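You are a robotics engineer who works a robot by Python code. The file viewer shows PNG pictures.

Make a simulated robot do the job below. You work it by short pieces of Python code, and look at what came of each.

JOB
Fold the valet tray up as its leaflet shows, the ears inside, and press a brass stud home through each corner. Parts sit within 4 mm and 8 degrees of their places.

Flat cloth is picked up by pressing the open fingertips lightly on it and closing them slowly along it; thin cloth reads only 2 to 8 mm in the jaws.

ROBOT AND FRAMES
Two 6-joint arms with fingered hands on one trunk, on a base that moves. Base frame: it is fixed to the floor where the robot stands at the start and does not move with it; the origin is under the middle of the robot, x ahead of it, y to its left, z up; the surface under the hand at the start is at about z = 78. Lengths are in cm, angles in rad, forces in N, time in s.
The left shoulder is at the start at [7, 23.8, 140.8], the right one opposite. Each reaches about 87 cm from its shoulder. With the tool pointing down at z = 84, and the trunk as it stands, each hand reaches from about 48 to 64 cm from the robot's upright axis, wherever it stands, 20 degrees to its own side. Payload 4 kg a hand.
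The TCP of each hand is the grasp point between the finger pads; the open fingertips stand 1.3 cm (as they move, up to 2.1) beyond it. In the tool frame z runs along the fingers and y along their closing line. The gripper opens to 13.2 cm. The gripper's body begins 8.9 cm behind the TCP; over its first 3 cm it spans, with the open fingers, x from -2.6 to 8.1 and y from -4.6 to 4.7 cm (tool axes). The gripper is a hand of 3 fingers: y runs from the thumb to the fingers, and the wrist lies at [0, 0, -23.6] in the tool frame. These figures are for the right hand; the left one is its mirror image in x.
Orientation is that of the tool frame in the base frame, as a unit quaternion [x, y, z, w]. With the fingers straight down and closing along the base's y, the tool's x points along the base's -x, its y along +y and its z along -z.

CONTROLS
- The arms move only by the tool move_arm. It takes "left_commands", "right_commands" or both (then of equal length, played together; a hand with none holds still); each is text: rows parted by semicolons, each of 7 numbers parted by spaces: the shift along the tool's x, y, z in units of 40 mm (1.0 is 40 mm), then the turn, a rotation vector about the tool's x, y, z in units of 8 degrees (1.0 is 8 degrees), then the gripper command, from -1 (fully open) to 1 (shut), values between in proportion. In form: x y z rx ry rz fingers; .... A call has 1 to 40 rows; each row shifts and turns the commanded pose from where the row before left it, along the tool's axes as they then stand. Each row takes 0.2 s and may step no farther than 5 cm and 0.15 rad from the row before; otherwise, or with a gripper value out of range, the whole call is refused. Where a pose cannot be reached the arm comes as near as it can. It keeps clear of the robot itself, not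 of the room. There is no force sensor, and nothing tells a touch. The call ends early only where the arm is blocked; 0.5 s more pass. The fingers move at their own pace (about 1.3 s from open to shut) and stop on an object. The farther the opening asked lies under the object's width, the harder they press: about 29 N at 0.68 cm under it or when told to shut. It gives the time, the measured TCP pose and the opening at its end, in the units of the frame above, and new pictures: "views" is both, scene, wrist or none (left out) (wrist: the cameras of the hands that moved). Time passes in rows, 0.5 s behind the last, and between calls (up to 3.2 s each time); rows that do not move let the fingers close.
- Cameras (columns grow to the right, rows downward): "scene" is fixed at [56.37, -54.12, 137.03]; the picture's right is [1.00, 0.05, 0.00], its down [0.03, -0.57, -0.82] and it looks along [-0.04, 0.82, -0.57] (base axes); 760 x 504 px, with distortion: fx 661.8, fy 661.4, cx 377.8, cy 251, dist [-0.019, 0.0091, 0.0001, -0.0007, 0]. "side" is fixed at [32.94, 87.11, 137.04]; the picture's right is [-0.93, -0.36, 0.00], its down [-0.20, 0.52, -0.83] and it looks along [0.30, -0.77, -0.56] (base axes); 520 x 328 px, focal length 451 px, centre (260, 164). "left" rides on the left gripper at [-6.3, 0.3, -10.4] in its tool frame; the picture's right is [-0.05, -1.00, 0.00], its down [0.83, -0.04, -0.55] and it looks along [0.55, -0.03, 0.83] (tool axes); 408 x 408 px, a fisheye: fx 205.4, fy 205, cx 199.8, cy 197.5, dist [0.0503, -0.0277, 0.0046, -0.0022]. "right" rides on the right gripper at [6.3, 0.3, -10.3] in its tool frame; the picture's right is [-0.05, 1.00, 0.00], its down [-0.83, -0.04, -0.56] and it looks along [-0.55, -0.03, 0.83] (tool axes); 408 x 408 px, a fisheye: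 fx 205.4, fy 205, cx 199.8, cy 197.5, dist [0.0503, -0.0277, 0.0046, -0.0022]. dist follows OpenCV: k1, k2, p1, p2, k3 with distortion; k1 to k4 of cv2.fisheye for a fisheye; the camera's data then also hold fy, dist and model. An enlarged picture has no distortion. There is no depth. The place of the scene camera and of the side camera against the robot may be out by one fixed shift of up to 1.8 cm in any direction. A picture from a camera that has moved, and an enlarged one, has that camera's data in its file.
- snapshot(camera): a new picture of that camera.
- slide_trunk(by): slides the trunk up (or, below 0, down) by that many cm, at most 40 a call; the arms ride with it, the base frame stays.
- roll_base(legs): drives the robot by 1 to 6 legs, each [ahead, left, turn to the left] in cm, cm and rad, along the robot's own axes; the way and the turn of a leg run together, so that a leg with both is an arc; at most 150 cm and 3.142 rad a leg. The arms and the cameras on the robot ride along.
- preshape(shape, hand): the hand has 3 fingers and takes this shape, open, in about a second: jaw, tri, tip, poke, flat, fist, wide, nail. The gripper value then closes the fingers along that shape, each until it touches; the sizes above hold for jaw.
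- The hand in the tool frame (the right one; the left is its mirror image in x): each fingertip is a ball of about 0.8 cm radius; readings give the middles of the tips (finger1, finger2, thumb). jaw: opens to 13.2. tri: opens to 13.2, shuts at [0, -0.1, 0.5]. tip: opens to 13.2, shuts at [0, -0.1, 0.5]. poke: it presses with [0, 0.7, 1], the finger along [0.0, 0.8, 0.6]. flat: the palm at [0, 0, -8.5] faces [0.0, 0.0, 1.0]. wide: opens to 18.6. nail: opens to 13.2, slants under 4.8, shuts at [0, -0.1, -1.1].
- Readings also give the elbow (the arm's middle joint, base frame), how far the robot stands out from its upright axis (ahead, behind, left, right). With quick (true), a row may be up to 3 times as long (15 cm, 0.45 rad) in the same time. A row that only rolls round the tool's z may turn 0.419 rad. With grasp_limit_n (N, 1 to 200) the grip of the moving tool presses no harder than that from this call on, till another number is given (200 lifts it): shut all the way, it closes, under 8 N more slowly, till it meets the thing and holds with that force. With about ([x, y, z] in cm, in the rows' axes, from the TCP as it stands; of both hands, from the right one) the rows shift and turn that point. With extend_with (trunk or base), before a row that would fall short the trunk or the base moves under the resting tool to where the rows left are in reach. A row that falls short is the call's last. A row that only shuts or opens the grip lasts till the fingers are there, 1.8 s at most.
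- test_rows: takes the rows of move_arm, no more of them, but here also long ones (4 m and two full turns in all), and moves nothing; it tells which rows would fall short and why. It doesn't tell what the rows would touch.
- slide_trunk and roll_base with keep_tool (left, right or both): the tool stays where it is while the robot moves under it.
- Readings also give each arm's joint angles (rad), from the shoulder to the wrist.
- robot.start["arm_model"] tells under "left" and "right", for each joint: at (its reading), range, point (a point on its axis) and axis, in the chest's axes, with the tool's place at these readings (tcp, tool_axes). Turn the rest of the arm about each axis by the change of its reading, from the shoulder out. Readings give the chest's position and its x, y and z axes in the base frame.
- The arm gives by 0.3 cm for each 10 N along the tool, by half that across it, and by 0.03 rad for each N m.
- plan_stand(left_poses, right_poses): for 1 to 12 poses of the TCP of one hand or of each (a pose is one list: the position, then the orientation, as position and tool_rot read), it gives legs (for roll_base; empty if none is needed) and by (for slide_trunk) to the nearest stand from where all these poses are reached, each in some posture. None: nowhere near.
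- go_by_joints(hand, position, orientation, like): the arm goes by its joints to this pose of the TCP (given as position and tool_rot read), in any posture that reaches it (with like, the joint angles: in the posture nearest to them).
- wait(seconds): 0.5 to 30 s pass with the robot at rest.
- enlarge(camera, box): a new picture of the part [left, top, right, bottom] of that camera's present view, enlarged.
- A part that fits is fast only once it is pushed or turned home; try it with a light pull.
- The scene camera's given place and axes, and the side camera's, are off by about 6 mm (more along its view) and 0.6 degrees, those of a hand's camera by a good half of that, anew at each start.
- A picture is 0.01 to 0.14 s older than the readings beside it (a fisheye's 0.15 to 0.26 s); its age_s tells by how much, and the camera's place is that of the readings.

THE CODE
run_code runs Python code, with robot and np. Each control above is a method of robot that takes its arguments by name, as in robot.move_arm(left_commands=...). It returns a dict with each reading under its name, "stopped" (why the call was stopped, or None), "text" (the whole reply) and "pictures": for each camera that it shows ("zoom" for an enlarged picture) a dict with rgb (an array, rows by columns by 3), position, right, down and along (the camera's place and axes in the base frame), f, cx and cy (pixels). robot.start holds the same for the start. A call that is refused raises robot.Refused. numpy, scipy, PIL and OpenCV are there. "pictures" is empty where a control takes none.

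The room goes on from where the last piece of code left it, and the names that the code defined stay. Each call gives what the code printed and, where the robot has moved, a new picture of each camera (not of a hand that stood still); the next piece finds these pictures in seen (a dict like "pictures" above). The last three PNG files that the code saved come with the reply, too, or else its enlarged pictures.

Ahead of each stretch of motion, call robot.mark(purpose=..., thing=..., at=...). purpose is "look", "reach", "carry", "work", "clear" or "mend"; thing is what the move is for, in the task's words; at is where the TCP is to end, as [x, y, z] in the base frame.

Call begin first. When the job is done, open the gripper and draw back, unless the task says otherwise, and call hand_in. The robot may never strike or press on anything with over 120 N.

Request:
begin()

```text
The code runs in /workdir/runs/start0.
time_s: 0.0
left_position: [44.18, 36.88, 101.54]
left_tool_rot: [0.0, 1.0, -0.001, -0.001]
left_grip_width: 13.2
left_shape: jaw
left_fingertips: [[-1.2, 7.4, 0.46], [1.22, 7.43, 0.51], [0.04, -7.47, 0.34]]
left_joint angles: [0.162, 0.548, 0.0, 1.895, 0.602, -2.004, 1.754]
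left_elbow: [14.46, 40.49, 114.22]
right_position: [59.85, -10.66, 105.35]
right_tool_rot: [0.002, 1.0, 0.0, -0.001]
right_grip_width: 13.17
right_shape: jaw
right_fingertips: [[1.24, 7.37, 0.48], [-1.18, 7.36, 0.48], [-0.03, -7.5, 0.4]]
right_joint angles: [0.724, -0.288, 0.0, 1.23, -0.232, -1.965, -1.466]
right_elbow: [29.6, -14.67, 119.83]
trunk travel left (down, up): [-85.3, 8.7]
robot x, y, heading: [0.06, -0.26, -0.004]
stands out: [64.1, 23.5, 47.6, 30.4]
chest position: [0.4, -0.01, 140.7]
chest axes: [[1.0, 0.0, -0.0027], [0.0, 1.0, -0.001], [0.0027, 0.001, 1.0]]
at 0 s; pictures: scene, right, left, side
```

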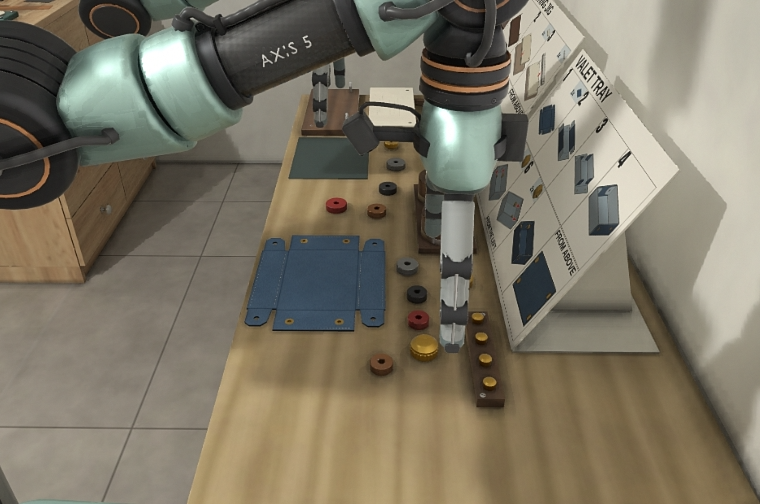

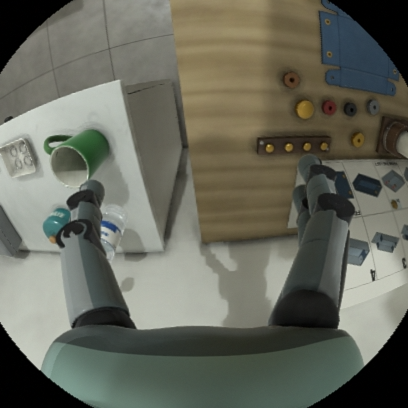

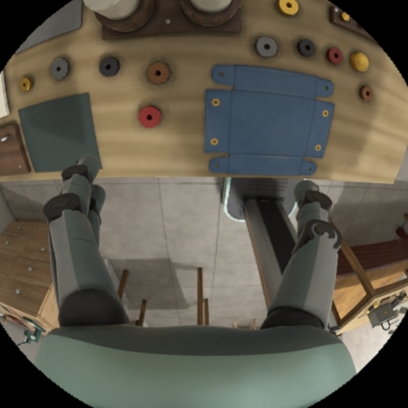

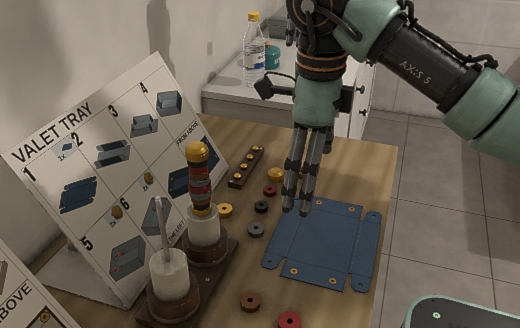

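```python
from PIL import Image
import json
print({k:v for k,v in robot.start.items() if k not in('pictures','text')})
def z(cam,box,name):
    r=robot.enlarge(camera=cam,box=box)
    p=r['pictures']['zoom']; print(name,p['rgb'].shape,{k:v for k,v in p.items() if k!='rgb'})
    Image.fromarray(p['rgb']).save(name+'.png'); return p
a=z('side',[0,40,240,320],'z1')
b=z('scene',[470,40,690,360],'z2')
c=z('scene',[230,215,400,345],'z3')
```

```text
{'stopped': None, 'time_s': 0.0, 'left_position': [44.18, 36.88, 101.54], 'left_tool_rot': [0.0, 1.0, -0.001, -0.001], 'left_grip_width': 13.2, 'left_shape': 'jaw', 'left_fingertips': [[-1.2, 7.4, 0.46], [1.22, 7.43, 0.51], [0.04, -7.47, 0.34]], 'left_joint angles': [0.162, 0.548, 0.0, 1.895, 0.602, -2.004, 1.754], 'left_elbow': [14.46, 40.49, 114.22], 'right_position': [59.85, -10.66, 105.35], 'right_tool_rot': [0.002, 1.0, 0.0, -0.001], 'right_grip_width': 13.17, 'right_shape': 'jaw', 'right_fingertips': [[1.24, 7.37, 0.48], [-1.18, 7.36, 0.48], [-0.03, -7.5, 0.4]], 'right_joint angles': [0.724, -0.288, 0.0, 1.23, -0.232, -1.965, -1.466], 'right_elbow': [29.6, -14.67, 119.83], 'trunk travel left (down, up)': [-85.3, 8.7], 'robot x, y, heading': [0.06, -0.26, -0.004], 'stands out': [64.1, 23.5, 47.6, 30.4], 'chest position': [0.4, -0.01, 140.7], 'chest axes': [[1.0, 0.0, -0.0027], [0.0, 1.0, -0.001], [0.0027, 0.001, 1.0]], 'arm_model': {'left': {'at': [0.16179, 0.54751, 0.0, 1.89543, 0.60196, -2.00434, 1.75475], 'range': [[-1.15192, 2.96706], [-0.40143, 2.56563], [0.0, 0.0], [0.03491, 2.51327], [-2.86234, 2.86234], [-2.00713, 2.00713], [-3.00197, 3.00197]], 'point': [[6.62, 16.64, 0.08], [6.62, 23.62, 0.09], [7.96, 28.64, -8.01], [14.05, 40.34, -26.41], [24.38, 40.13, -24.36], [43.48, 36.56, -15.27], [43.5, 36.57, -20.77]], 'axis':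 [[0.0, -1.0, -0.001], [0.9865, -0.0002, 0.1637], [0.0, 0.0, 0.0], [0.0852, -0.8533, -0.5144], [-0.8904, 0.1665, -0.4237], [-0.183, -0.9831, -0.0018], [-0.0043, -0.001, 1.0]], 'slides': [False, False, False, False, False, False, False], 'tcp': [43.58, 36.59, -38.91], 'tool_axes': [[-1.0, 0.0001, -0.0043], [0.0001, 1.0, 0.001], [0.0043, 0.001, -1.0]]}, 'right': {'at': [0.72361, -0.28833, 0.0, 1.23116, -0.23248, -1.96454, -1.46625], 'range': [[-1.15192, 2.96706], [-0.40143, 2.56563], [0.0, 0.0], [0.03491, 2.51327], [-2.86234, 2.86234], [-2.00713, 2.00713], [-3.00197, 3.00197]], 'point': [[6.62, -16.93, 0.04], [6.62, -23.91, 0.04], [12.74, -21.17, -6.85], [29.27, -14.77, -20.94], [39.57, -13.02, -19.71], [59.25, -10.99, -11.4], [59.27, -10.98, -16.9]], 'axis': [[0.0, -1.0, -0.001], [-0.7476, 0.0007, -0.6641], [0.0, 0.0, 0.0], [0.1888, -0.9585, -0.2135], [0.917, 0.0943, 0.3875], [0.1028, -0.9947, -0.0012], [0.0041, 0.0016, -1.0]], 'slides': [False, False, False, False, False, False, False], 'tcp': [59.34, -10.96, -35.03], 'tool_axes': [[-1.0, 0.0015, -0.0041], [0.0015, 1.0, 0.0016], [0.0041, 0.0016, -1.0]]}}}
z1 (328, 520, 3) {'position': array([ 32.94,  87.11, 137.04]), 'right': array([-0.9324, -0.3614,  0.    ]), 'down': array([-0.2028,  0.5233, -0.8277]), 'along': array([ 0.2991, -0.7717, -0.5612]), 'f': 527.8, 'cx': 304.6, 'cy': 145.3, 'age_s': 0.105}
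z2 (505, 760, 3) {'position': array([ 56.37, -54.12, 137.03]), 'right': array([0.9989, 0.0463, 0.    ]), 'down': array([ 0.0262, -0.5655, -0.8243]), 'along': array([-0.0381,  0.8234, -0.5661]), 'f': 1036.9, 'cx': 151.6, 'cy': 332.7, 'age_s': 0.084}
z3 (505, 760, 3) {'position': array([ 56.37, -54.12, 137.03]), 'right': array([0.9989, 0.0463, 0.    ]), 'down': array([ 0.0262, -0.5655, -0.8243]), 'along': array([-0.0381,  0.8234, -0.5661]), 'f': 2565.1, 'cx': 623.5, 'cy': 139.6, 'age_s': 0.084}
at 0 s; pictures: z1.png, z2.png, z3.png
```

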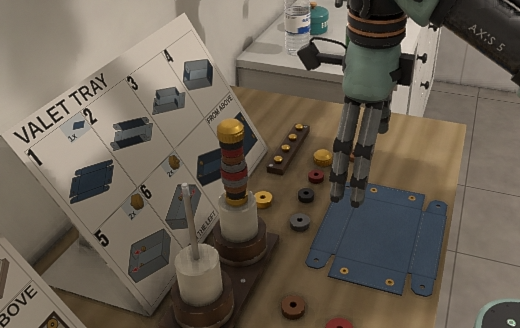

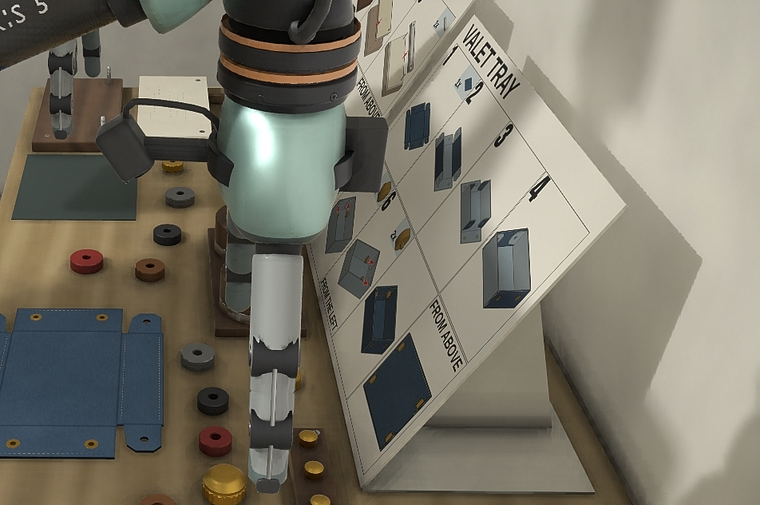

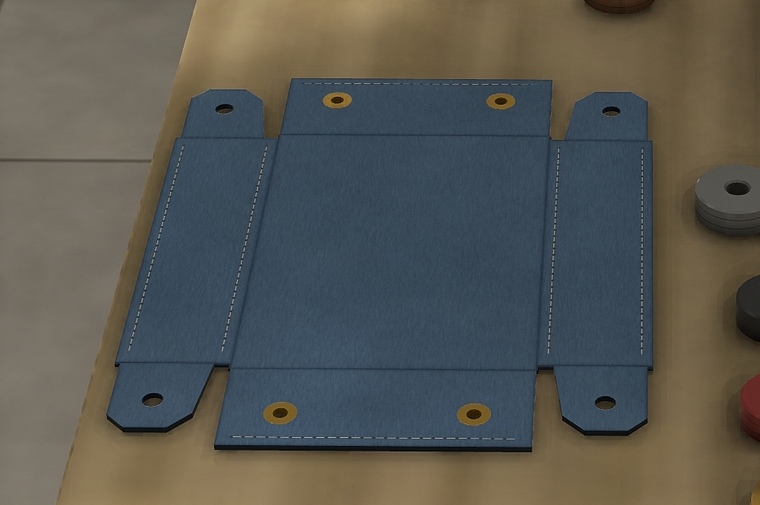

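```python
a=z('side',[20,125,130,215],'z1')
b=z('side',[110,75,225,200],'z2')
c=z('side',[75,185,175,300],'z3')
```

```text
z1 (328, 520, 3) {'position': array([ 32.94,  87.11, 137.04]), 'right': array([-0.9324, -0.3614,  0.    ]), 'down': array([-0.2028,  0.5233, -0.8277]), 'along': array([ 0.2991, -0.7717, -0.5612]), 'f': 1642.1, 'cx': 934.2, 'cy': 142.1, 'age_s': 0.105}
z2 (328, 520, 3) {'position': array([ 32.94,  87.11, 137.04]), 'right': array([-0.9324, -0.3614,  0.    ]), 'down': array([-0.2028,  0.5233, -0.8277]), 'along': array([ 0.2991, -0.7717, -0.5612]), 'f': 1182.3, 'cx': 502.7, 'cy': 233.5, 'age_s': 0.105}
z3 (328, 520, 3) {'position': array([ 32.94,  87.11, 137.04]), 'right': array([-0.9324, -0.3614,  0.    ]), 'down': array([-0.2028,  0.5233, -0.8277]), 'along': array([ 0.2991, -0.7717, -0.5612]), 'f': 1285.2, 'cx': 645.0, 'cy': -59.9, 'age_s': 0.105}
at 0 s; pictures: z1.png, z2.png, z3.png
```

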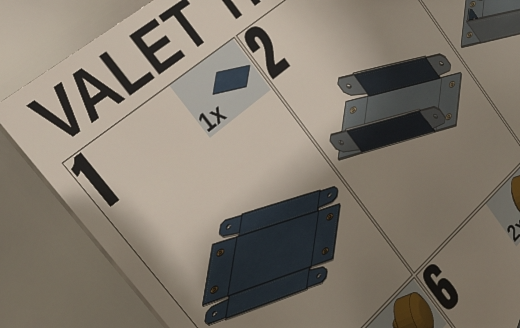

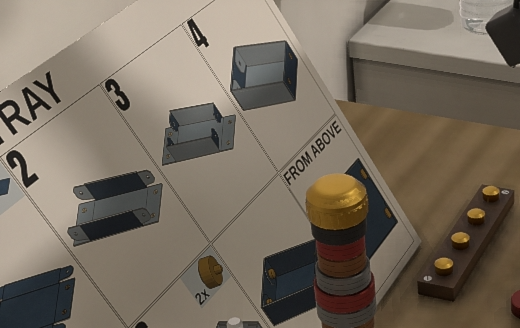

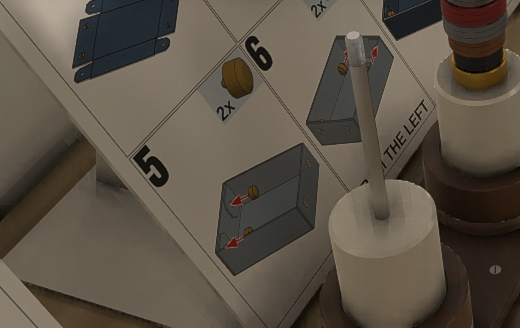

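```python
a=z('scene',[520,90,640,240],'z4')
b=z('scene',[480,150,570,330],'z5')
c=z('scene',[440,295,540,415],'z6')
```

```text
z4 (505, 760, 3) {'position': array([ 56.37, -54.12, 137.03]), 'right': array([0.9989, 0.0463, 0.    ]), 'down': array([ 0.0262, -0.5655, -0.8243]), 'along': array([-0.0381,  0.8234, -0.5661]), 'f': 2214.1, 'cx': -299.0, 'cy': 541.2, 'age_s': 0.084}
z5 (505, 760, 3) {'position': array([ 56.37, -54.12, 137.03]), 'right': array([0.9989, 0.0463, 0.    ]), 'down': array([ 0.0262, -0.5655, -0.8243]), 'along': array([-0.0381,  0.8234, -0.5661]), 'f': 1849.9, 'cx': -32.4, 'cy': 283.1, 'age_s': 0.084}
z6 (505, 760, 3) {'position': array([ 56.37, -54.12, 137.03]), 'right': array([0.9989, 0.0463, 0.    ]), 'down': array([ 0.0262, -0.5655, -0.8243]), 'along': array([-0.0381,  0.8234, -0.5661]), 'f': 2771.8, 'cx': -91.0, 'cy': -184.6, 'age_s': 0.084}
at 0 s; pictures: z4.png, z5.png, z6.png
```

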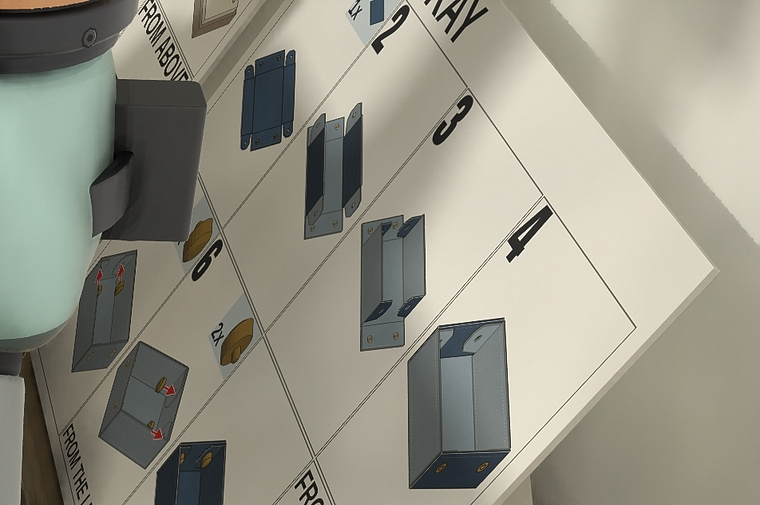

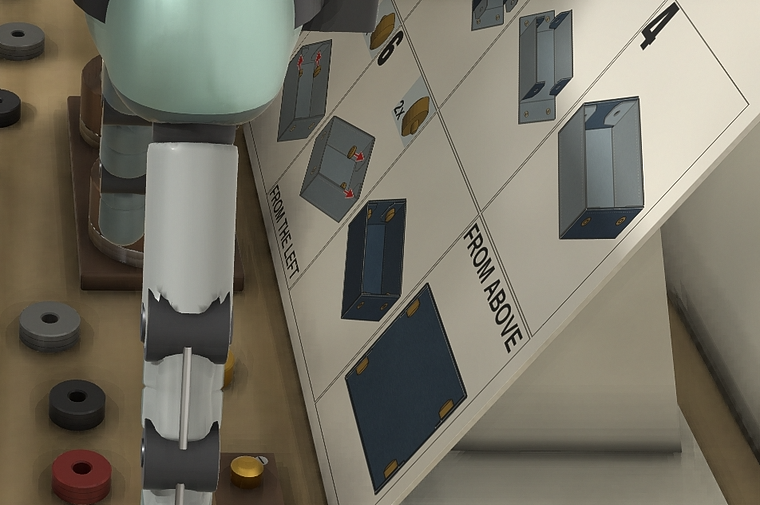

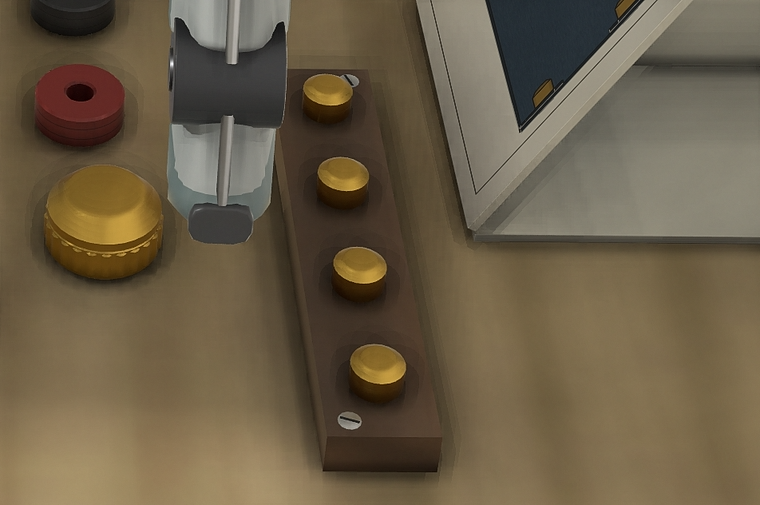

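```python
import cv2
def zz(cam,box):
    return robot.enlarge(camera=cam,box=box)['pictures']['zoom']
def ray(p,u,v):
    if p.get('model')=='fisheye' or ('dist' in p and len(p['dist'])==4):
        K=np.array([[p['f'],0,p['cx']],[0,p.get('fy',p['f']),p['cy']],[0,0,1]],float)
        xy=cv2.fisheye.undistortPoints(np.array([[[u,v]]],float),K,np.array(p['dist'],float))[0,0]
    elif 'dist' in p:
        K=np.array([[p['f'],0,p['cx']],[0,p.get('fy',p['f']),p['cy']],[0,0,1]],float)
        xy=cv2.undistortPoints(np.array([[[u,v]]],float),K,np.array(p['dist'],float))[0,0]
    else:
        xy=[(u-p['cx'])/p['f'],(v-p['cy'])/p.get('fy',p['f'])]
    d=xy[0]*np.array(p['right'])+xy[1]*np.array(p['down'])+np.array(p['along'])
    return np.array(p['position'],float),d/np.linalg.norm(d)
def onz(p,u,v,z):
    o,d=ray(p,u,v); return o+d*(z-o[2])/d[2]
def proj(p,X):
    X=np.atleast_2d(np.array(X,float))-np.array(p['position'])
    c=np.stack([X@p['right'],X@p['down'],X@p['along']],1)
    K=np.array([[p['f'],0,p['cx']],[0,p.get('fy',p['f']),p['cy']],[0,0,1]],float)
    if 'dist' in p and len(p['dist'])==4:
        r=np.hypot(c[:,0],c[:,1])+1e-12; th=np.arctan2(r,c[:,2]); k=p['dist']
        td=th*(1+k[0]*th**2+k[1]*th**4+k[2]*th**6+k[3]*th**8)
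        return np.stack([K[0,0]*td*c[:,0]/r+K[0,2],K[1,1]*td*c[:,1]/r+K[1,2]],1)
    D=np.array(p.get('dist',[0,0,0,0,0]),float)
    return cv2.projectPoints(c,np.zeros(3),np.zeros(3),K,D)[0][:,0]
def tri(obs):
    A=np.zeros((3,3));b=np.zeros(3);R=[]
    for p,u,v in obs:
        o,d=ray(p,u,v);M=np.eye(3)-np.outer(d,d);A+=M;b+=M@o;R.append((o,M))
    X=np.linalg.solve(A,b);return X,[round(float(np.linalg.norm(M@(X-o))),2) for o,M in R]
S0=robot.start['pictures']
for k,p in S0.items(): print(k,{a:b for a,b in p.items() if a!='rgb'})
# leaflet rectification
def plane_view(p,O,ex,ey,W,H,s):
    u,v=np.meshgrid(np.arange(int(W*s))/s,np.arange(int(H*s))/s)
    X=O+u.reshape(-1,1)*ex+v.reshape(-1,1)*ey
    q=proj(p,X).reshape(u.shape+(2,)).astype(np.float32)
    return cv2.remap(p['rgb'],q[...,0],q[...,1],cv2.INTER_CUBIC)
sc=S0['scene'];sd=S0['side']
print('leaflet TR',tri([(sc,678,169),(sd,160,50)]))
print('leaflet BR',tri([(sc,512,350),(sd,230,170)]))
print('leaflet TL',tri([(sc,582,48),(sd,0,152)]))
for n,(a,b) in dict(e1=((289.5,321.5),(302,276)),e2=((338.5,321.5),(330,207))).items(): pass
zs=zz('side',[250,185,400,300]); Image.fromarray(zs['rgb']).resize((1040,656),Image.LANCZOS).save('z1.png')
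zl=zz('left',[190,50,350,190]); Image.fromarray(zl['rgb']).resize((816,816),Image.LANCZOS).save('z2.png')
zr=zz('right',[240,0,408,170]); Image.fromarray(zr['rgb']).resize((816,816),Image.LANCZOS).save('z3.png')
print(zl['rgb'].shape)
```

```text
scene {'position': array([ 56.37, -54.12, 137.03]), 'right': array([0.9989, 0.0463, 0.    ]), 'down': array([ 0.0262, -0.5655, -0.8243]), 'along': array([-0.0381,  0.8234, -0.5661]), 'f': 661.8, 'cx': 377.8, 'cy': 251.0, 'fy': 661.4, 'dist': array([-0.019 ,  0.0091,  0.0001, -0.0007,  0.    ]), 'model': 'radial', 'age_s': 0.084}
right {'position': array([ 53.56, -10.41, 115.77]), 'right': array([ 0.0533,  0.9986, -0.0011]), 'down': array([ 0.8315, -0.0438,  0.5539]), 'along': array([ 0.5531, -0.0304, -0.8325]), 'f': 205.4, 'cx': 199.8, 'cy': 197.5, 'fy': 205.0, 'dist': array([ 0.0503, -0.0277,  0.0046, -0.0022]), 'model': 'fisheye', 'age_s': 0.236}
left {'position': array([ 50.42,  37.23, 111.71]), 'right': array([ 5.190e-02, -9.987e-01, -2.000e-04]), 'down': array([-0.8307, -0.0433,  0.5551]), 'along': array([-0.5543, -0.0285, -0.8319]), 'f': 205.4, 'cx': 199.8, 'cy': 197.5, 'fy': 205.0, 'dist': array([ 0.0503, -0.0277,  0.0046, -0.0022]), 'model': 'fisheye', 'age_s': 0.203}
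side {'position': array([ 32.94,  87.11, 137.04]), 'right': array([-0.9324, -0.3614,  0.    ]), 'down': array([-0.2028,  0.5233, -0.8277]), 'along': array([ 0.2991, -0.7717, -0.5612]), 'f': 450.6, 'cx': 260.0, 'cy': 164.0, 'age_s': 0.105}
leaflet TR (array([ 85.24986067,  10.04715392, 104.31949488]), [0.26, 0.26])
leaflet BR (array([70.55086813, 10.10358973, 77.64016155]), [0.35, 0.35])
leaflet TL (array([ 84.03078396,  52.09512263, 104.30118445]), [0.04, 0.04])
(408, 408, 3)
at 0 s; pictures: z1.png, z2.png, z3.png
```

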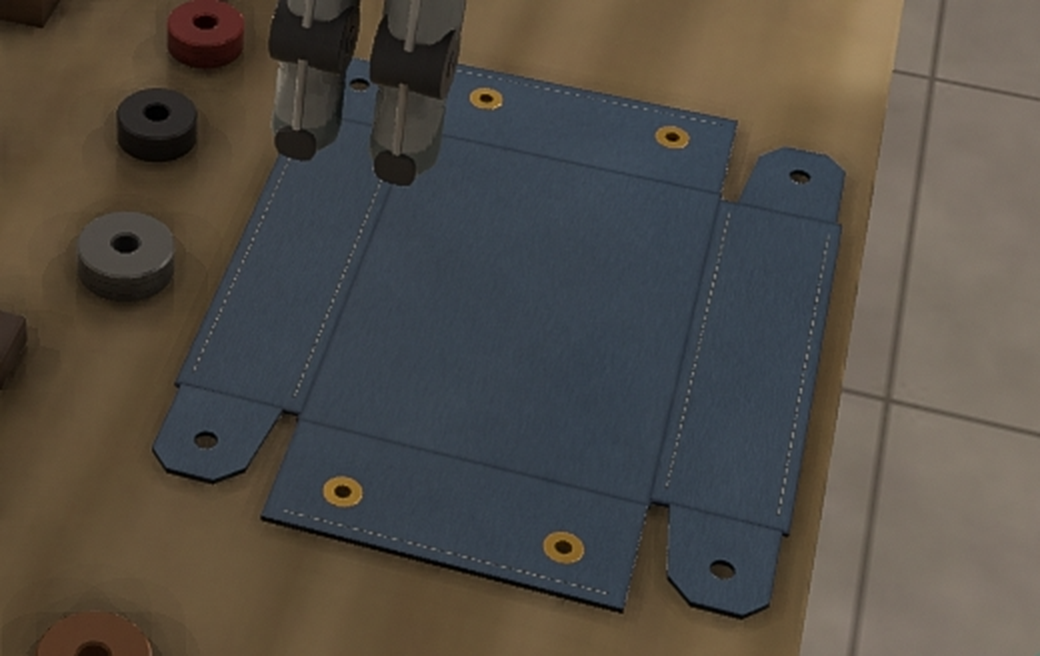

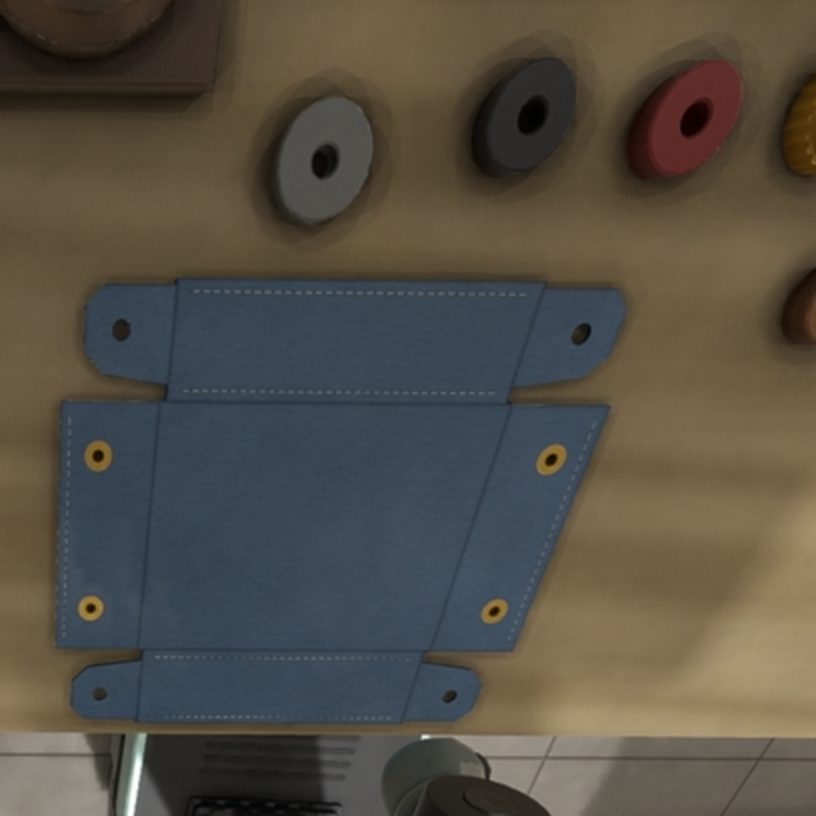

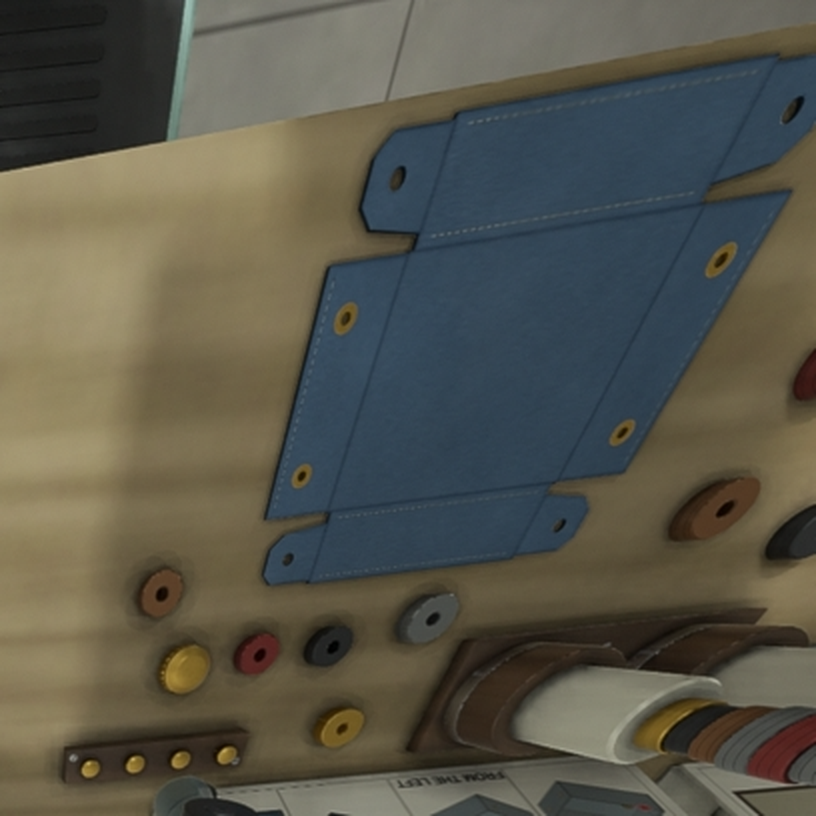

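```python
TL=np.array([84.03,52.1,104.3]);TR=np.array([85.25,10.05,104.32]);BR=np.array([70.55,10.10,77.64])
ex=(TR-TL);W=np.linalg.norm(ex);ex/=W;ey=BR-TR;ey-=ex*(ey@ex);H=np.linalg.norm(ey);ey/=H
print(W,H)
def mosaic(cam,base,O,ex,ey,W,H,s,tile):
    out=np.zeros((int(H*s),int(W*s),3),np.uint8)
    for i in np.arange(0,W,tile):
        for j in np.arange(0,H,tile):
            w=min(tile,W-i);h=min(tile,H-j)
            C=[O+(i+a)*ex+(j+b)*ey for a in(0,w) for b in(0,h)]
            q=proj(base,C);l,t=q.min(0)-3;r,b=q.max(0)+3
            Hh,Ww=base['rgb'].shape[:2]
            l=max(0,l);t=max(0,t);r=min(Ww,r);b=min(Hh,b)
            if r-l<8 or b-t<8: continue
            p=zz(cam,[int(l),int(t),int(r),int(b)])
            im=plane_view(p,O+i*ex+j*ey,ex,ey,w,h,s)
            y0=int(round(j*s));x0=int(round(i*s));im=im[:out.shape[0]-y0,:out.shape[1]-x0]
            out[y0:y0+im.shape[0],x0:x0+im.shape[1]]=im
    return out
m=mosaic('scene',sc,TL,ex,ey,W,H,32,11); Image.fromarray(m).save('z1.png')
m=mosaic('side',sd,TL,ex,ey,W,H,32,11); Image.fromarray(np.clip(m*1.5,0,255).astype(np.uint8)).save('z2.png')
```

```text
42.067699010048074 30.457770804174615
at 0 s; pictures: z1.png, z2.png
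```

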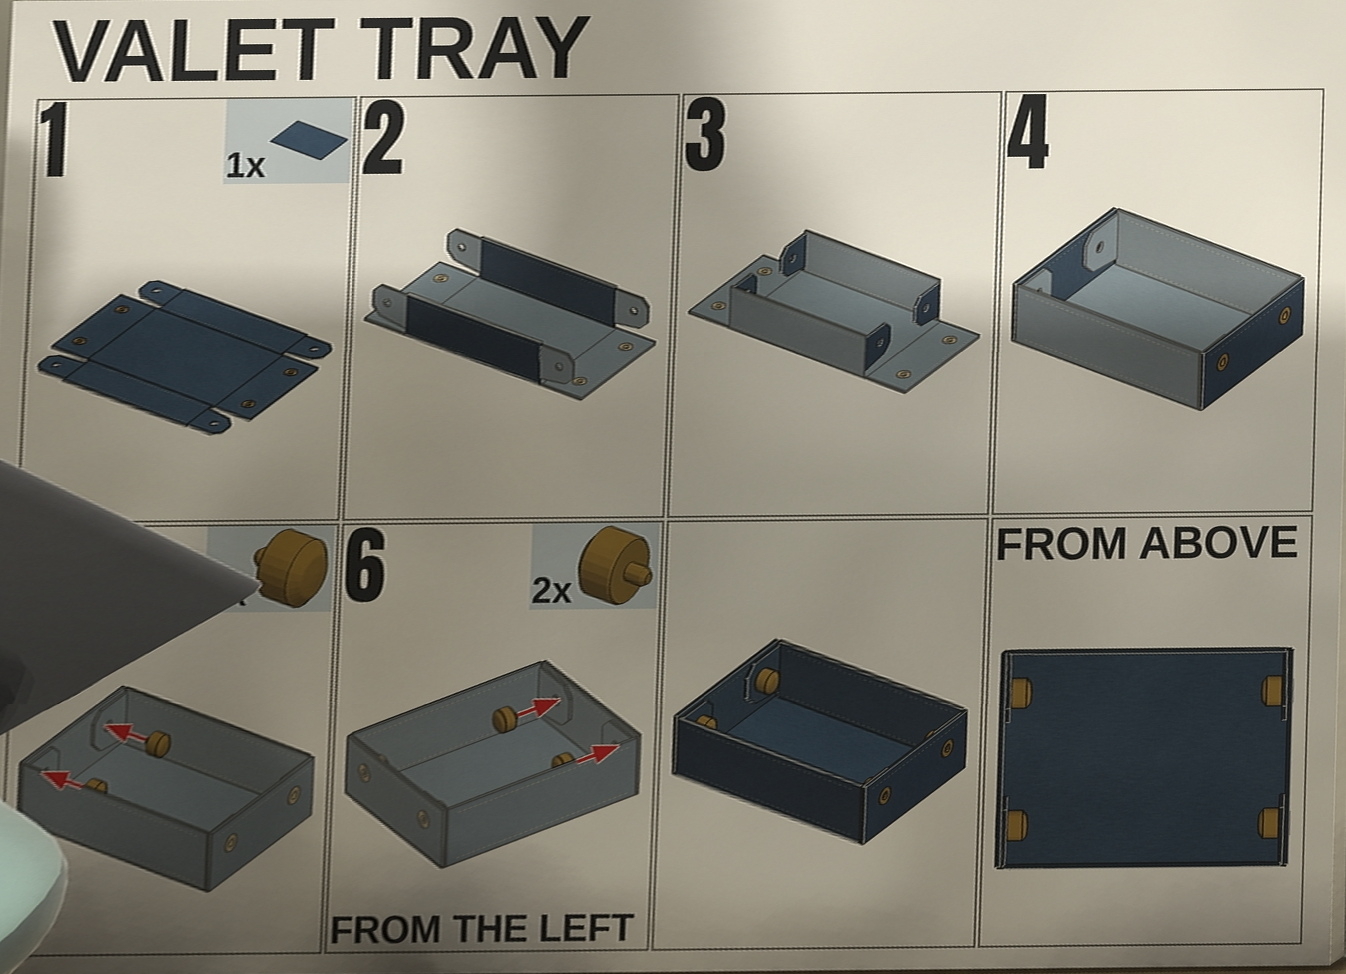

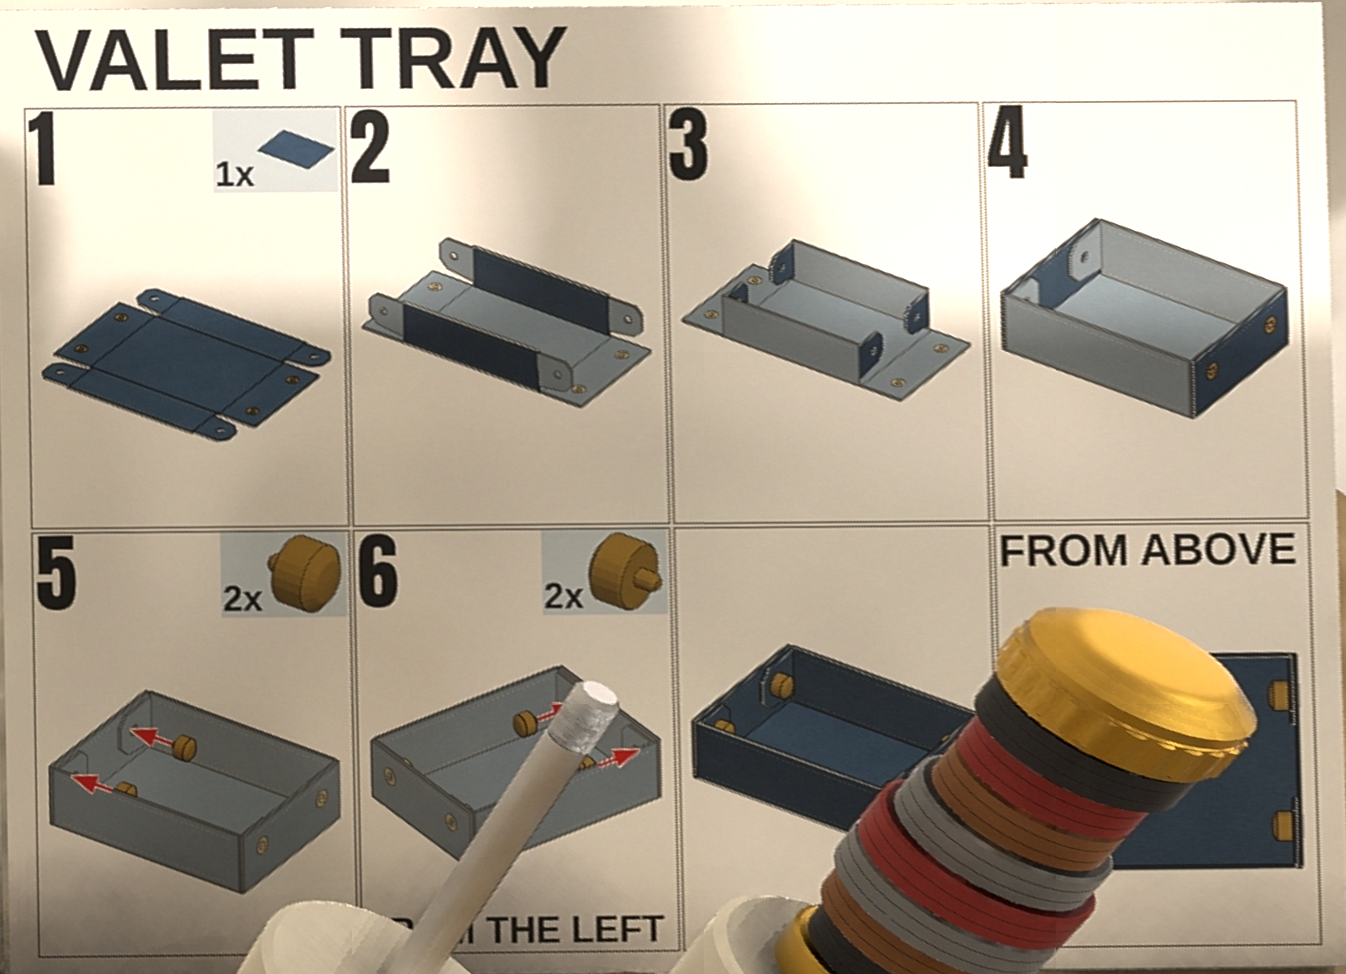

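```python
O=np.array([63,40,78.2]);ex=np.array([0,-1.,0]);ey=np.array([-1.,0,0])
ims=[]
for cam in ['scene','side','left','right']:
    m=mosaic(cam,S0[cam],O,ex,ey,32,28,24,8)
    ims.append(m)
big=np.vstack([np.hstack(ims[:2]),np.hstack(ims[2:])])
Image.fromarray(big).save('z1.png')
TOP0=ims
```

```text
Traceback (most recent call last):
  File "code6", line 5, in <module>
    m=mosaic(cam,S0[cam],O,ex,ey,32,28,24,8)
  File "code5", line 15, in mosaic
    p=zz(cam,[int(l),int(t),int(r),int(b)])
  File "code4", line 4, in zz
    return robot.enlarge(camera=cam,box=box)['pictures']['zoom']
           ~~~~~~~~~~~~~^^^^^^^^^^^^^^^^^^^^
Refused: the op, or a key or number that it needs
at 0 s; pictures: 086_zoom.png, 087_zoom.png, 088_zoom.png
```

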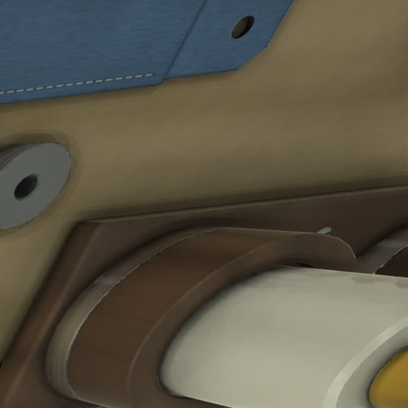

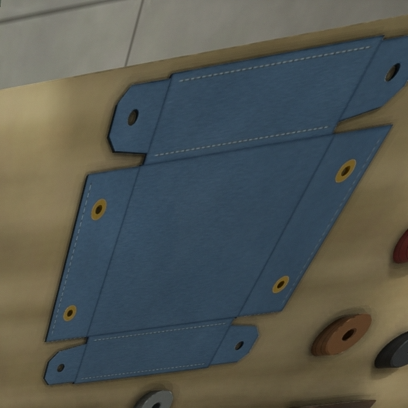

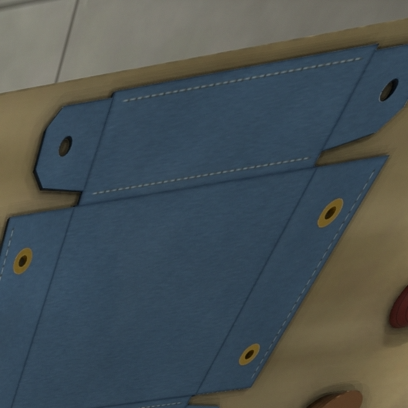

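```python
def mosaic(cam,base,O,ex,ey,W,H,s,tile):
    out=np.zeros((int(H*s),int(W*s),3),np.uint8)
    for i in np.arange(0,W,tile):
        for j in np.arange(0,H,tile):
            w=min(tile,W-i);h=min(tile,H-j)
            C=[O+(i+a)*ex+(j+b)*ey for a in(0,w) for b in(0,h)]
            q=proj(base,C);l,t=q.min(0)-3;r,b=q.max(0)+3
            Hh,Ww=base['rgb'].shape[:2]
            l=max(0,l);t=max(0,t);r=min(Ww,r);b=min(Hh,b)
            if r-l<8 or b-t<8: continue
            try: p=zz(cam,[int(l),int(t),int(r),int(b)])
            except Exception as e: p=base
            im=plane_view(p,O+i*ex+j*ey,ex,ey,w,h,s)
            y0=int(round(j*s));x0=int(round(i*s));im=im[:out.shape[0]-y0,:out.shape[1]-x0]
            out[y0:y0+im.shape[0],x0:x0+im.shape[1]]=im
    return out
O=np.array([60,38,78.2]);ex=np.array([0,-1.,0]);ey=np.array([-1.,0,0])
ims=[]
for cam in ['scene','side','left','right']:
    m=mosaic(cam,S0[cam],O,ex,ey,30,28,25,10)
    ims.append(m)
big=np.vstack([np.hstack(ims[:2]),np.hstack(ims[2:])])
Image.fromarray(big).save('z1.png')
TOP0=ims
```

```text
at 0 s; pictures: z1.png
```

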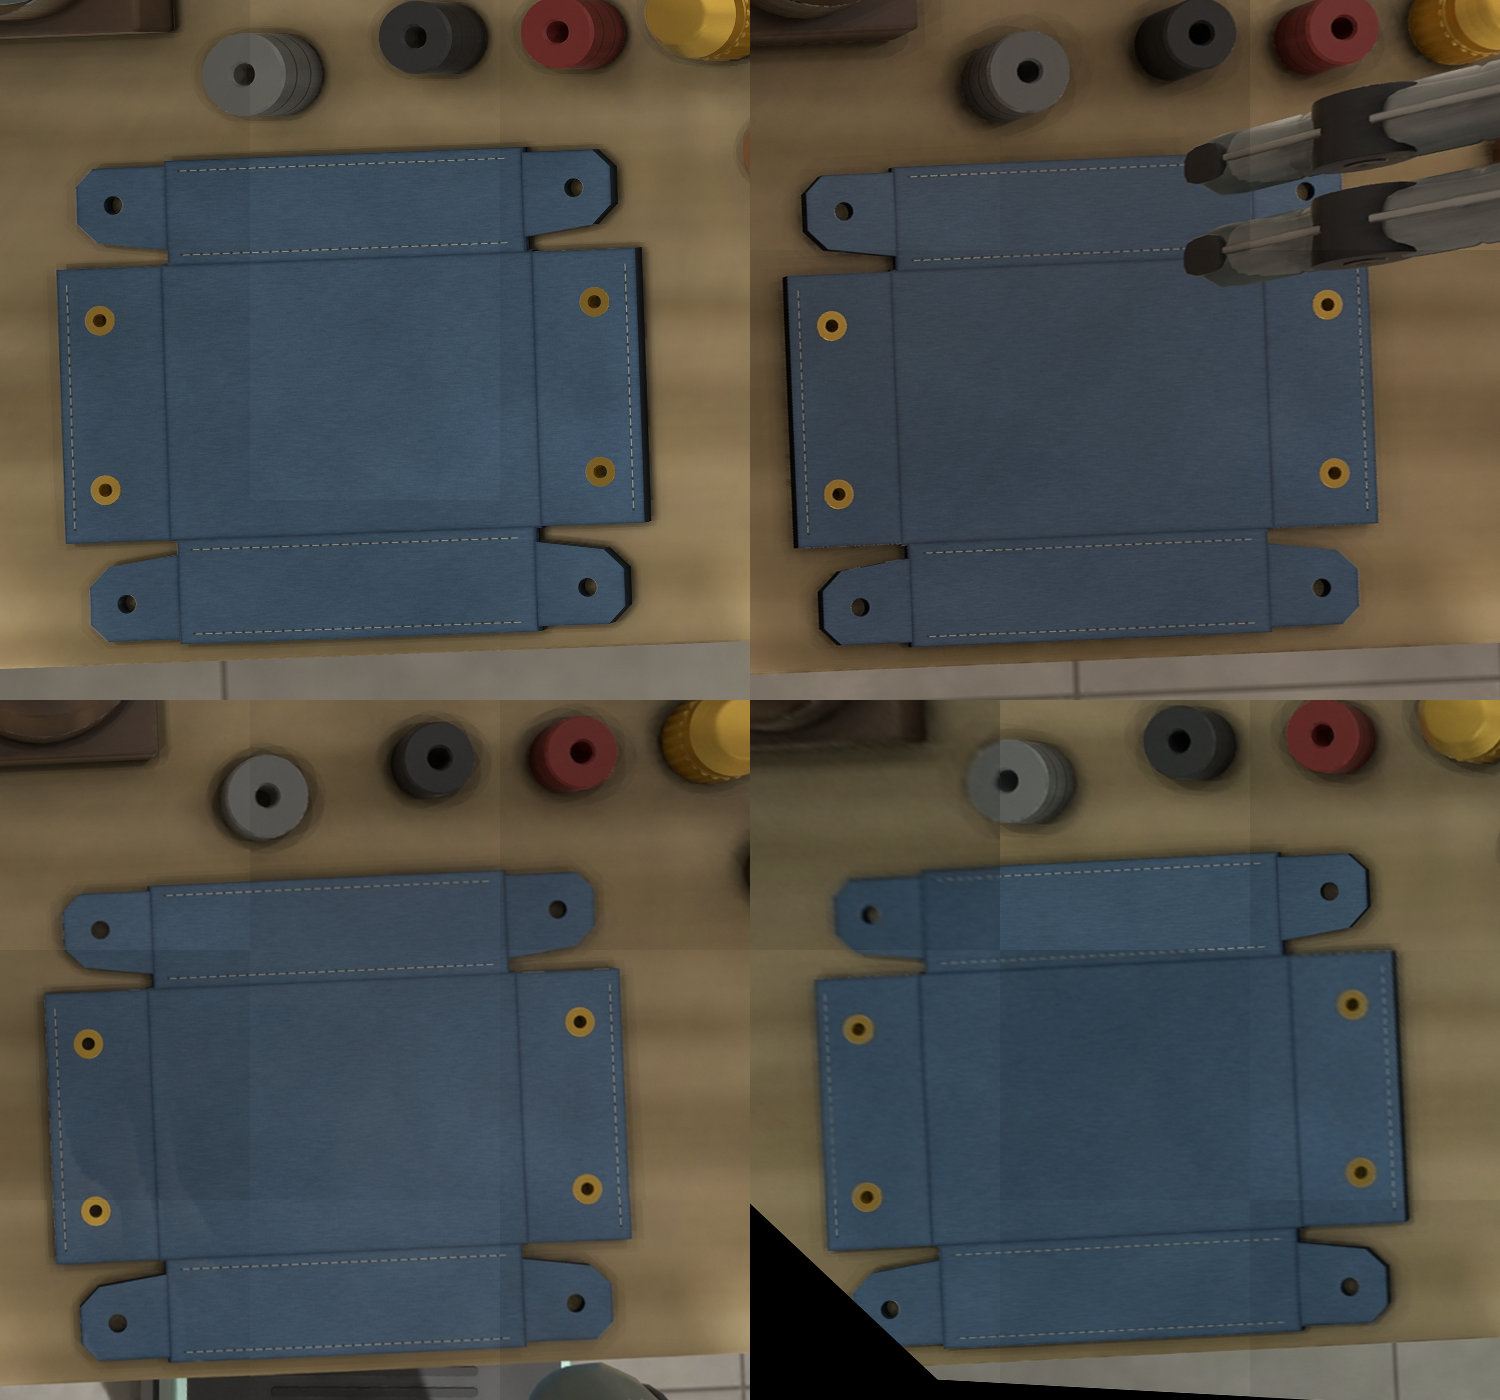

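```python
import time
from scipy.spatial.transform import Rotation as Rot
from scipy.optimize import least_squares
AM=robot.start['arm_model']
def fk(h,q,links=False):
    m=AM[h];R=np.eye(3);t=np.zeros(3);P=[]
    for i in range(7):
        p=np.array(m['point'][i]);P.append(R@p+t)
        if i==2: continue
        a=np.array(m['axis'][i]);a=a/np.linalg.norm(a)
        Ri=Rot.from_rotvec(a*(q[i]-m['at'][i])).as_matrix()
        t=t+R@(p-Ri@p);R=R@Ri
    T=np.array(m['tool_axes']).T
    if links: return R@np.array(m['tcp'])+t,R@T,P
    return R@np.array(m['tcp'])+t,R@T
IDX=[0,1,3,4,5,6]
def ik(h,pos,R,chest,q0=None,yaw=0):
    C=Rot.from_euler('z',yaw).as_matrix()
    pos=C.T@(np.array(pos)-chest);R=C.T@R
    rg=np.array(AM[h]['range'])[IDX]
    q0=np.array(AM[h]['at'] if q0 is None else q0,float)
    def f(x):
        q=np.zeros(7);q[IDX]=x;p,Rr=fk(h,q)
        return np.r_[p-pos,20*Rot.from_matrix(Rr@R.T).as_rotvec()]
    s=least_squares(f,np.clip(q0[IDX],rg[:,0]+1e-4,rg[:,1]-1e-4),bounds=(rg[:,0],rg[:,1]),xtol=1e-5,ftol=1e-5,max_nfev=40)
    q=np.zeros(7);q[IDX]=s.x
    return q,np.linalg.norm(s.fun),np.min(np.minimum(s.x-rg[:,0],rg[:,1]-s.x))
def blob(im,u,v,r=22):
    sub=im[v-r:v+r,u-r:u+r].astype(float);m=((sub[...,0]-sub[...,2])>10).astype(np.uint8)
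    n,lab,st,ce=cv2.connectedComponentsWithStats(m);k=1+np.argmax(st[1:,4])
    cs,_=cv2.findContours((lab==k).astype(np.uint8),cv2.RETR_EXTERNAL,cv2.CHAIN_APPROX_NONE)
    e=cv2.fitEllipse(cs[0]);return e[0][0]+u-r,e[0][1]+v-r
G={'scene':[(99,320),(594,301),(105,490),(600,471)],'side':[(82,326),(577,304),(89,494),(584,473)],'left':[(88,344),(580,322),(96,511),(587,489)],'right':[(108,329),(602,304),(117,497),(611,472)]}
EY={}
for im,c in zip(TOP0,G):
    EY[c]=np.array([O+u/25*ex+v/25*ey for u,v in [blob(im,*g) for g in G[c]]])
    E=EY[c];print(c,E[:,:2].round(2).tolist(),E.mean(0).round(2),np.linalg.norm(E[0]-E[1]).round(2),np.linalg.norm(E[0]-E[2]).round(2),np.degrees(np.arctan2(*(E[0]+E[2]-E[1]-E[3])[:2])).round(2))
O2=np.array([74,14,80.3])
ims=[mosaic(cam,S0[cam],O2,ex,ey,24,20,30,12) for cam in ['scene','side','left','right']]
Image.fromarray(np.vstack([np.hstack(ims[:2]),np.hstack(ims[2:])])).save('z1.png')
```

```text
scene [[47.19, 34.02], [47.94, 14.24], [40.42, 33.79], [41.15, 14.0]] [44.18 24.01 78.2 ] 19.79 6.78 -2.16
side [[46.98, 34.75], [47.83, 14.92], [40.25, 34.47], [41.09, 14.64]] [44.04 24.7  78.2 ] 19.85 6.74 -2.45
left [[46.26, 34.48], [47.14, 14.82], [39.58, 34.18], [40.46, 14.52]] [43.36 24.5  78.2 ] 19.68 6.69 -2.56
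right [[46.85, 33.67], [47.83, 13.91], [40.13, 33.33], [41.12, 13.58]] [43.98 23.62 78.2 ] 19.78 6.72 -2.86
at 0 s; pictures: z1.png
```

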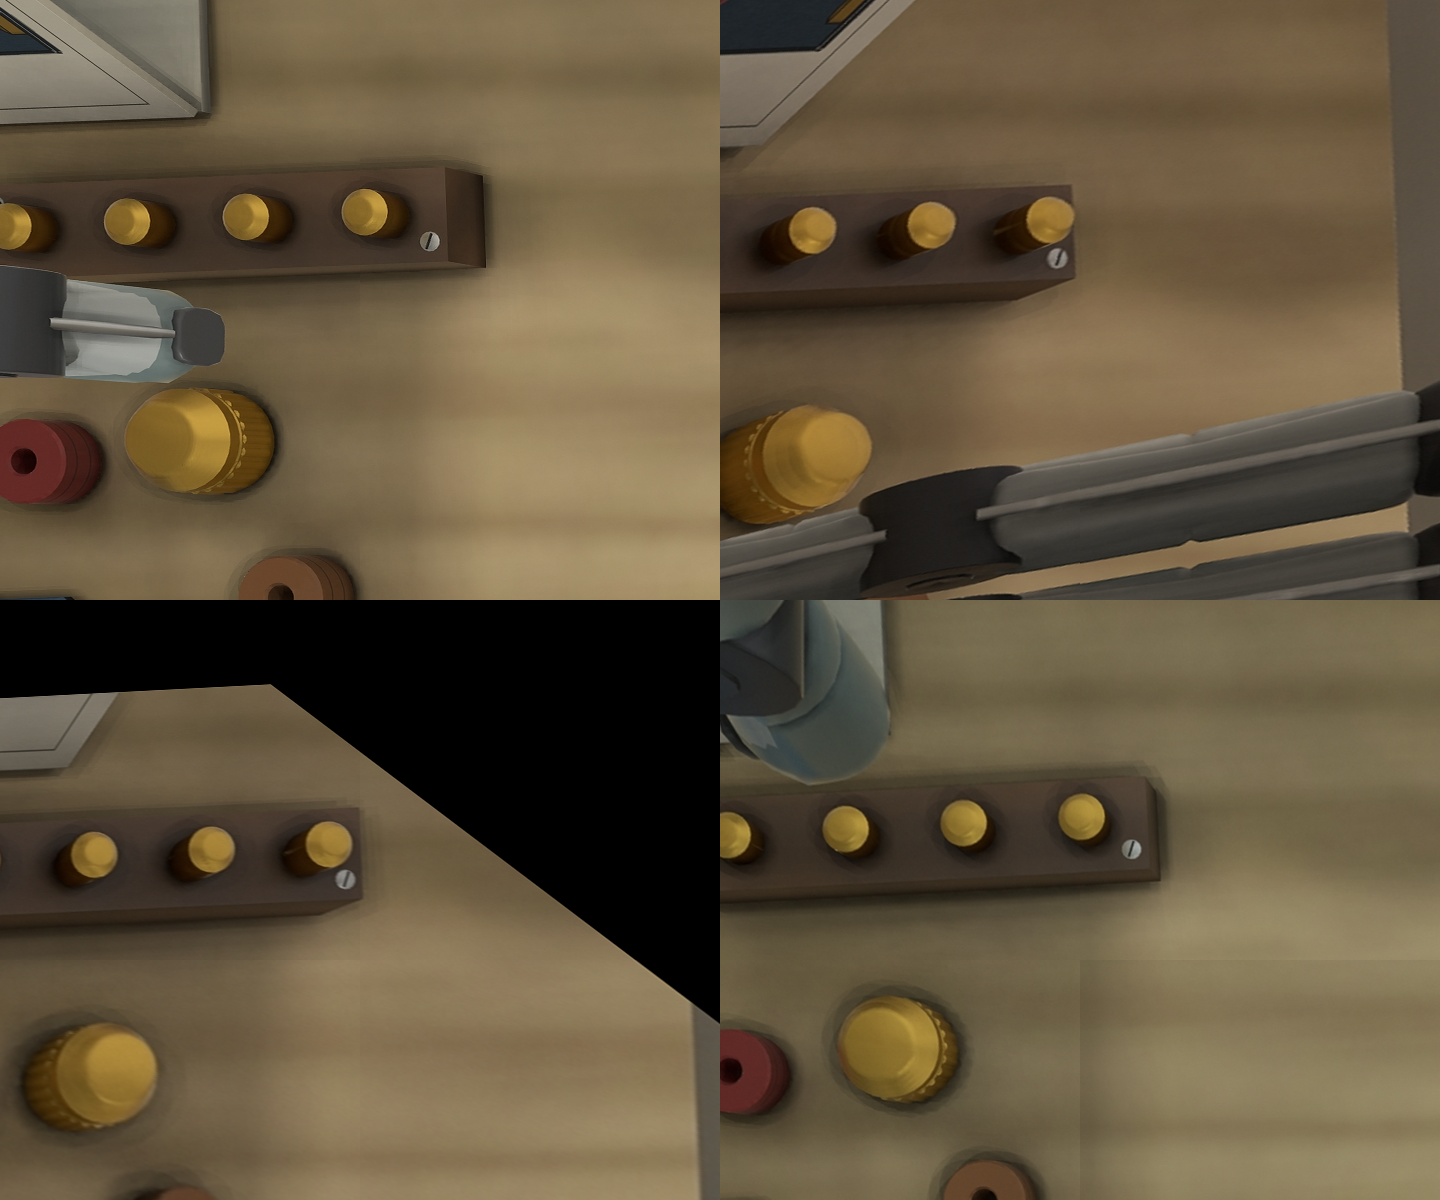

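```python
C=np.array([43.9,24.2,78.2]);th=np.radians(2.5)
U=np.array([-np.sin(th),np.cos(th),0]);Wd=np.array([np.cos(th),np.sin(th),0]);Z=np.array([0,0,1.])
def nrm(v): v=np.array(v,float);return v/np.linalg.norm(v)
def frame(z,y):
    z=nrm(z);y=np.array(y,float);y=nrm(y-z*(y@z));return np.stack([np.cross(y,z),y,z],1)
def lean(d,deg): return -Z*np.cos(np.radians(deg))-np.array(d)*np.sin(np.radians(deg))  # wrist leans toward d
P=[('left','N',C-7.5*Wd+2*U,frame(-Z,Wd)),('left','F',C+7.5*Wd+2*U,frame(-Z,Wd)),
('right','hold',C-4*U,frame(lean(-U,40),Wd)),
('left','ear',C+10*U+2.5*Z,frame(lean(U,20),Wd)),('right','ear',C-10*U+2.5*Z,frame(lean(-U,20),Wd)),
('left','L',C+9.5*U,frame(-Z,-U)),('left','L2',C+9.5*U,frame(-Z,U)),('right','R',C-9.5*U,frame(-Z,U)),
('left','hold',C+3*U,frame(lean(U,40),Wd)),
('right','pick',np.array([66.5,6,80]),frame(lean(-Wd,65),U))]
for bx in(-12,-8,-4,0):
  for by in(16,24):
    for dz in(0,7):
      ch=np.array([bx+.4,by,140.7+dz]);o=[]
      for h,n,p,R in P:
        q,e,mg=ik(h,p,R,ch);o.append('%s%s:%s'%(h[0],n,('%.2f'%mg if e<.05 else 'X')))
      print(bx,by,dz,' '.join(o))
```

```text
-12 16 0 lN:0.13 lF:X rhold:X lear:0.45 rear:X lL:0.30 lL2:0.30 rR:X lhold:X rpick:X
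-12 16 7 lN:0.18 lF:X rhold:X lear:X rear:X lL:X lL2:X rR:X lhold:X rpick:X
-12 24 0 lN:0.00 lF:X rhold:X lear:0.31 rear:0.30 lL:0.18 lL2:0.18 rR:X lhold:X rpick:X
-12 24 7 lN:X lF:X rhold:X lear:X rear:X lL:X lL2:X rR:X lhold:X rpick:X
-8 16 0 lN:0.10 lF:X rhold:X lear:0.45 rear:0.15 lL:0.29 lL2:0.29 rR:0.04 lhold:0.45 rpick:X
-8 16 7 lN:0.15 lF:X rhold:X lear:0.44 rear:X lL:X lL2:X rR:X lhold:X rpick:X
-8 24 0 lN:X lF:X rhold:X lear:0.30 rear:0.29 lL:0.15 lL2:0.15 rR:0.14 lhold:0.31 rpick:X
-8 24 7 lN:0.04 lF:X rhold:X lear:0.31 rear:X lL:X lL2:X rR:X lhold:X rpick:X
-4 16 0 lN:0.06 lF:0.19 rhold:0.18 lear:0.46 rear:0.12 lL:0.28 lL2:0.28 rR:X lhold:0.45 rpick:X
-4 16 7 lN:0.13 lF:X rhold:X lear:0.45 rear:0.17 lL:0.30 lL2:0.30 rR:X lhold:X rpick:X
-4 24 0 lN:X lF:X rhold:0.32 lear:0.28 rear:0.28 lL:0.12 lL2:0.12 rR:0.11 lhold:0.30 rpick:X
-4 24 7 lN:0.00 lF:X rhold:X lear:0.30 rear:0.30 lL:0.17 lL2:0.17 rR:0.16 lhold:X rpick:X
0 16 0 lN:0.02 lF:0.16 rhold:0.16 lear:0.47 rear:0.09 lL:0.26 lL2:0.26 rR:X lhold:0.46 rpick:X
0 16 7 lN:0.10 lF:X rhold:X lear:0.45 rear:0.14 lL:0.29 lL2:0.29 rR:0.03 lhold:0.45 rpick:X
0 24 0 lN:X lF:0.04 rhold:0.31 lear:0.27 rear:0.26 lL:0.09 lL2:0.09 rR:0.08 lhold:0.29 rpick:0.32
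0 24 7 lN:X lF:X rhold:X lear:0.29 rear:0.29 lL:0.14 lL2:0.14 rR:0.14 lhold:0.31 rpick:X
at 0 s; pictures: none, as the robot has not moved
```

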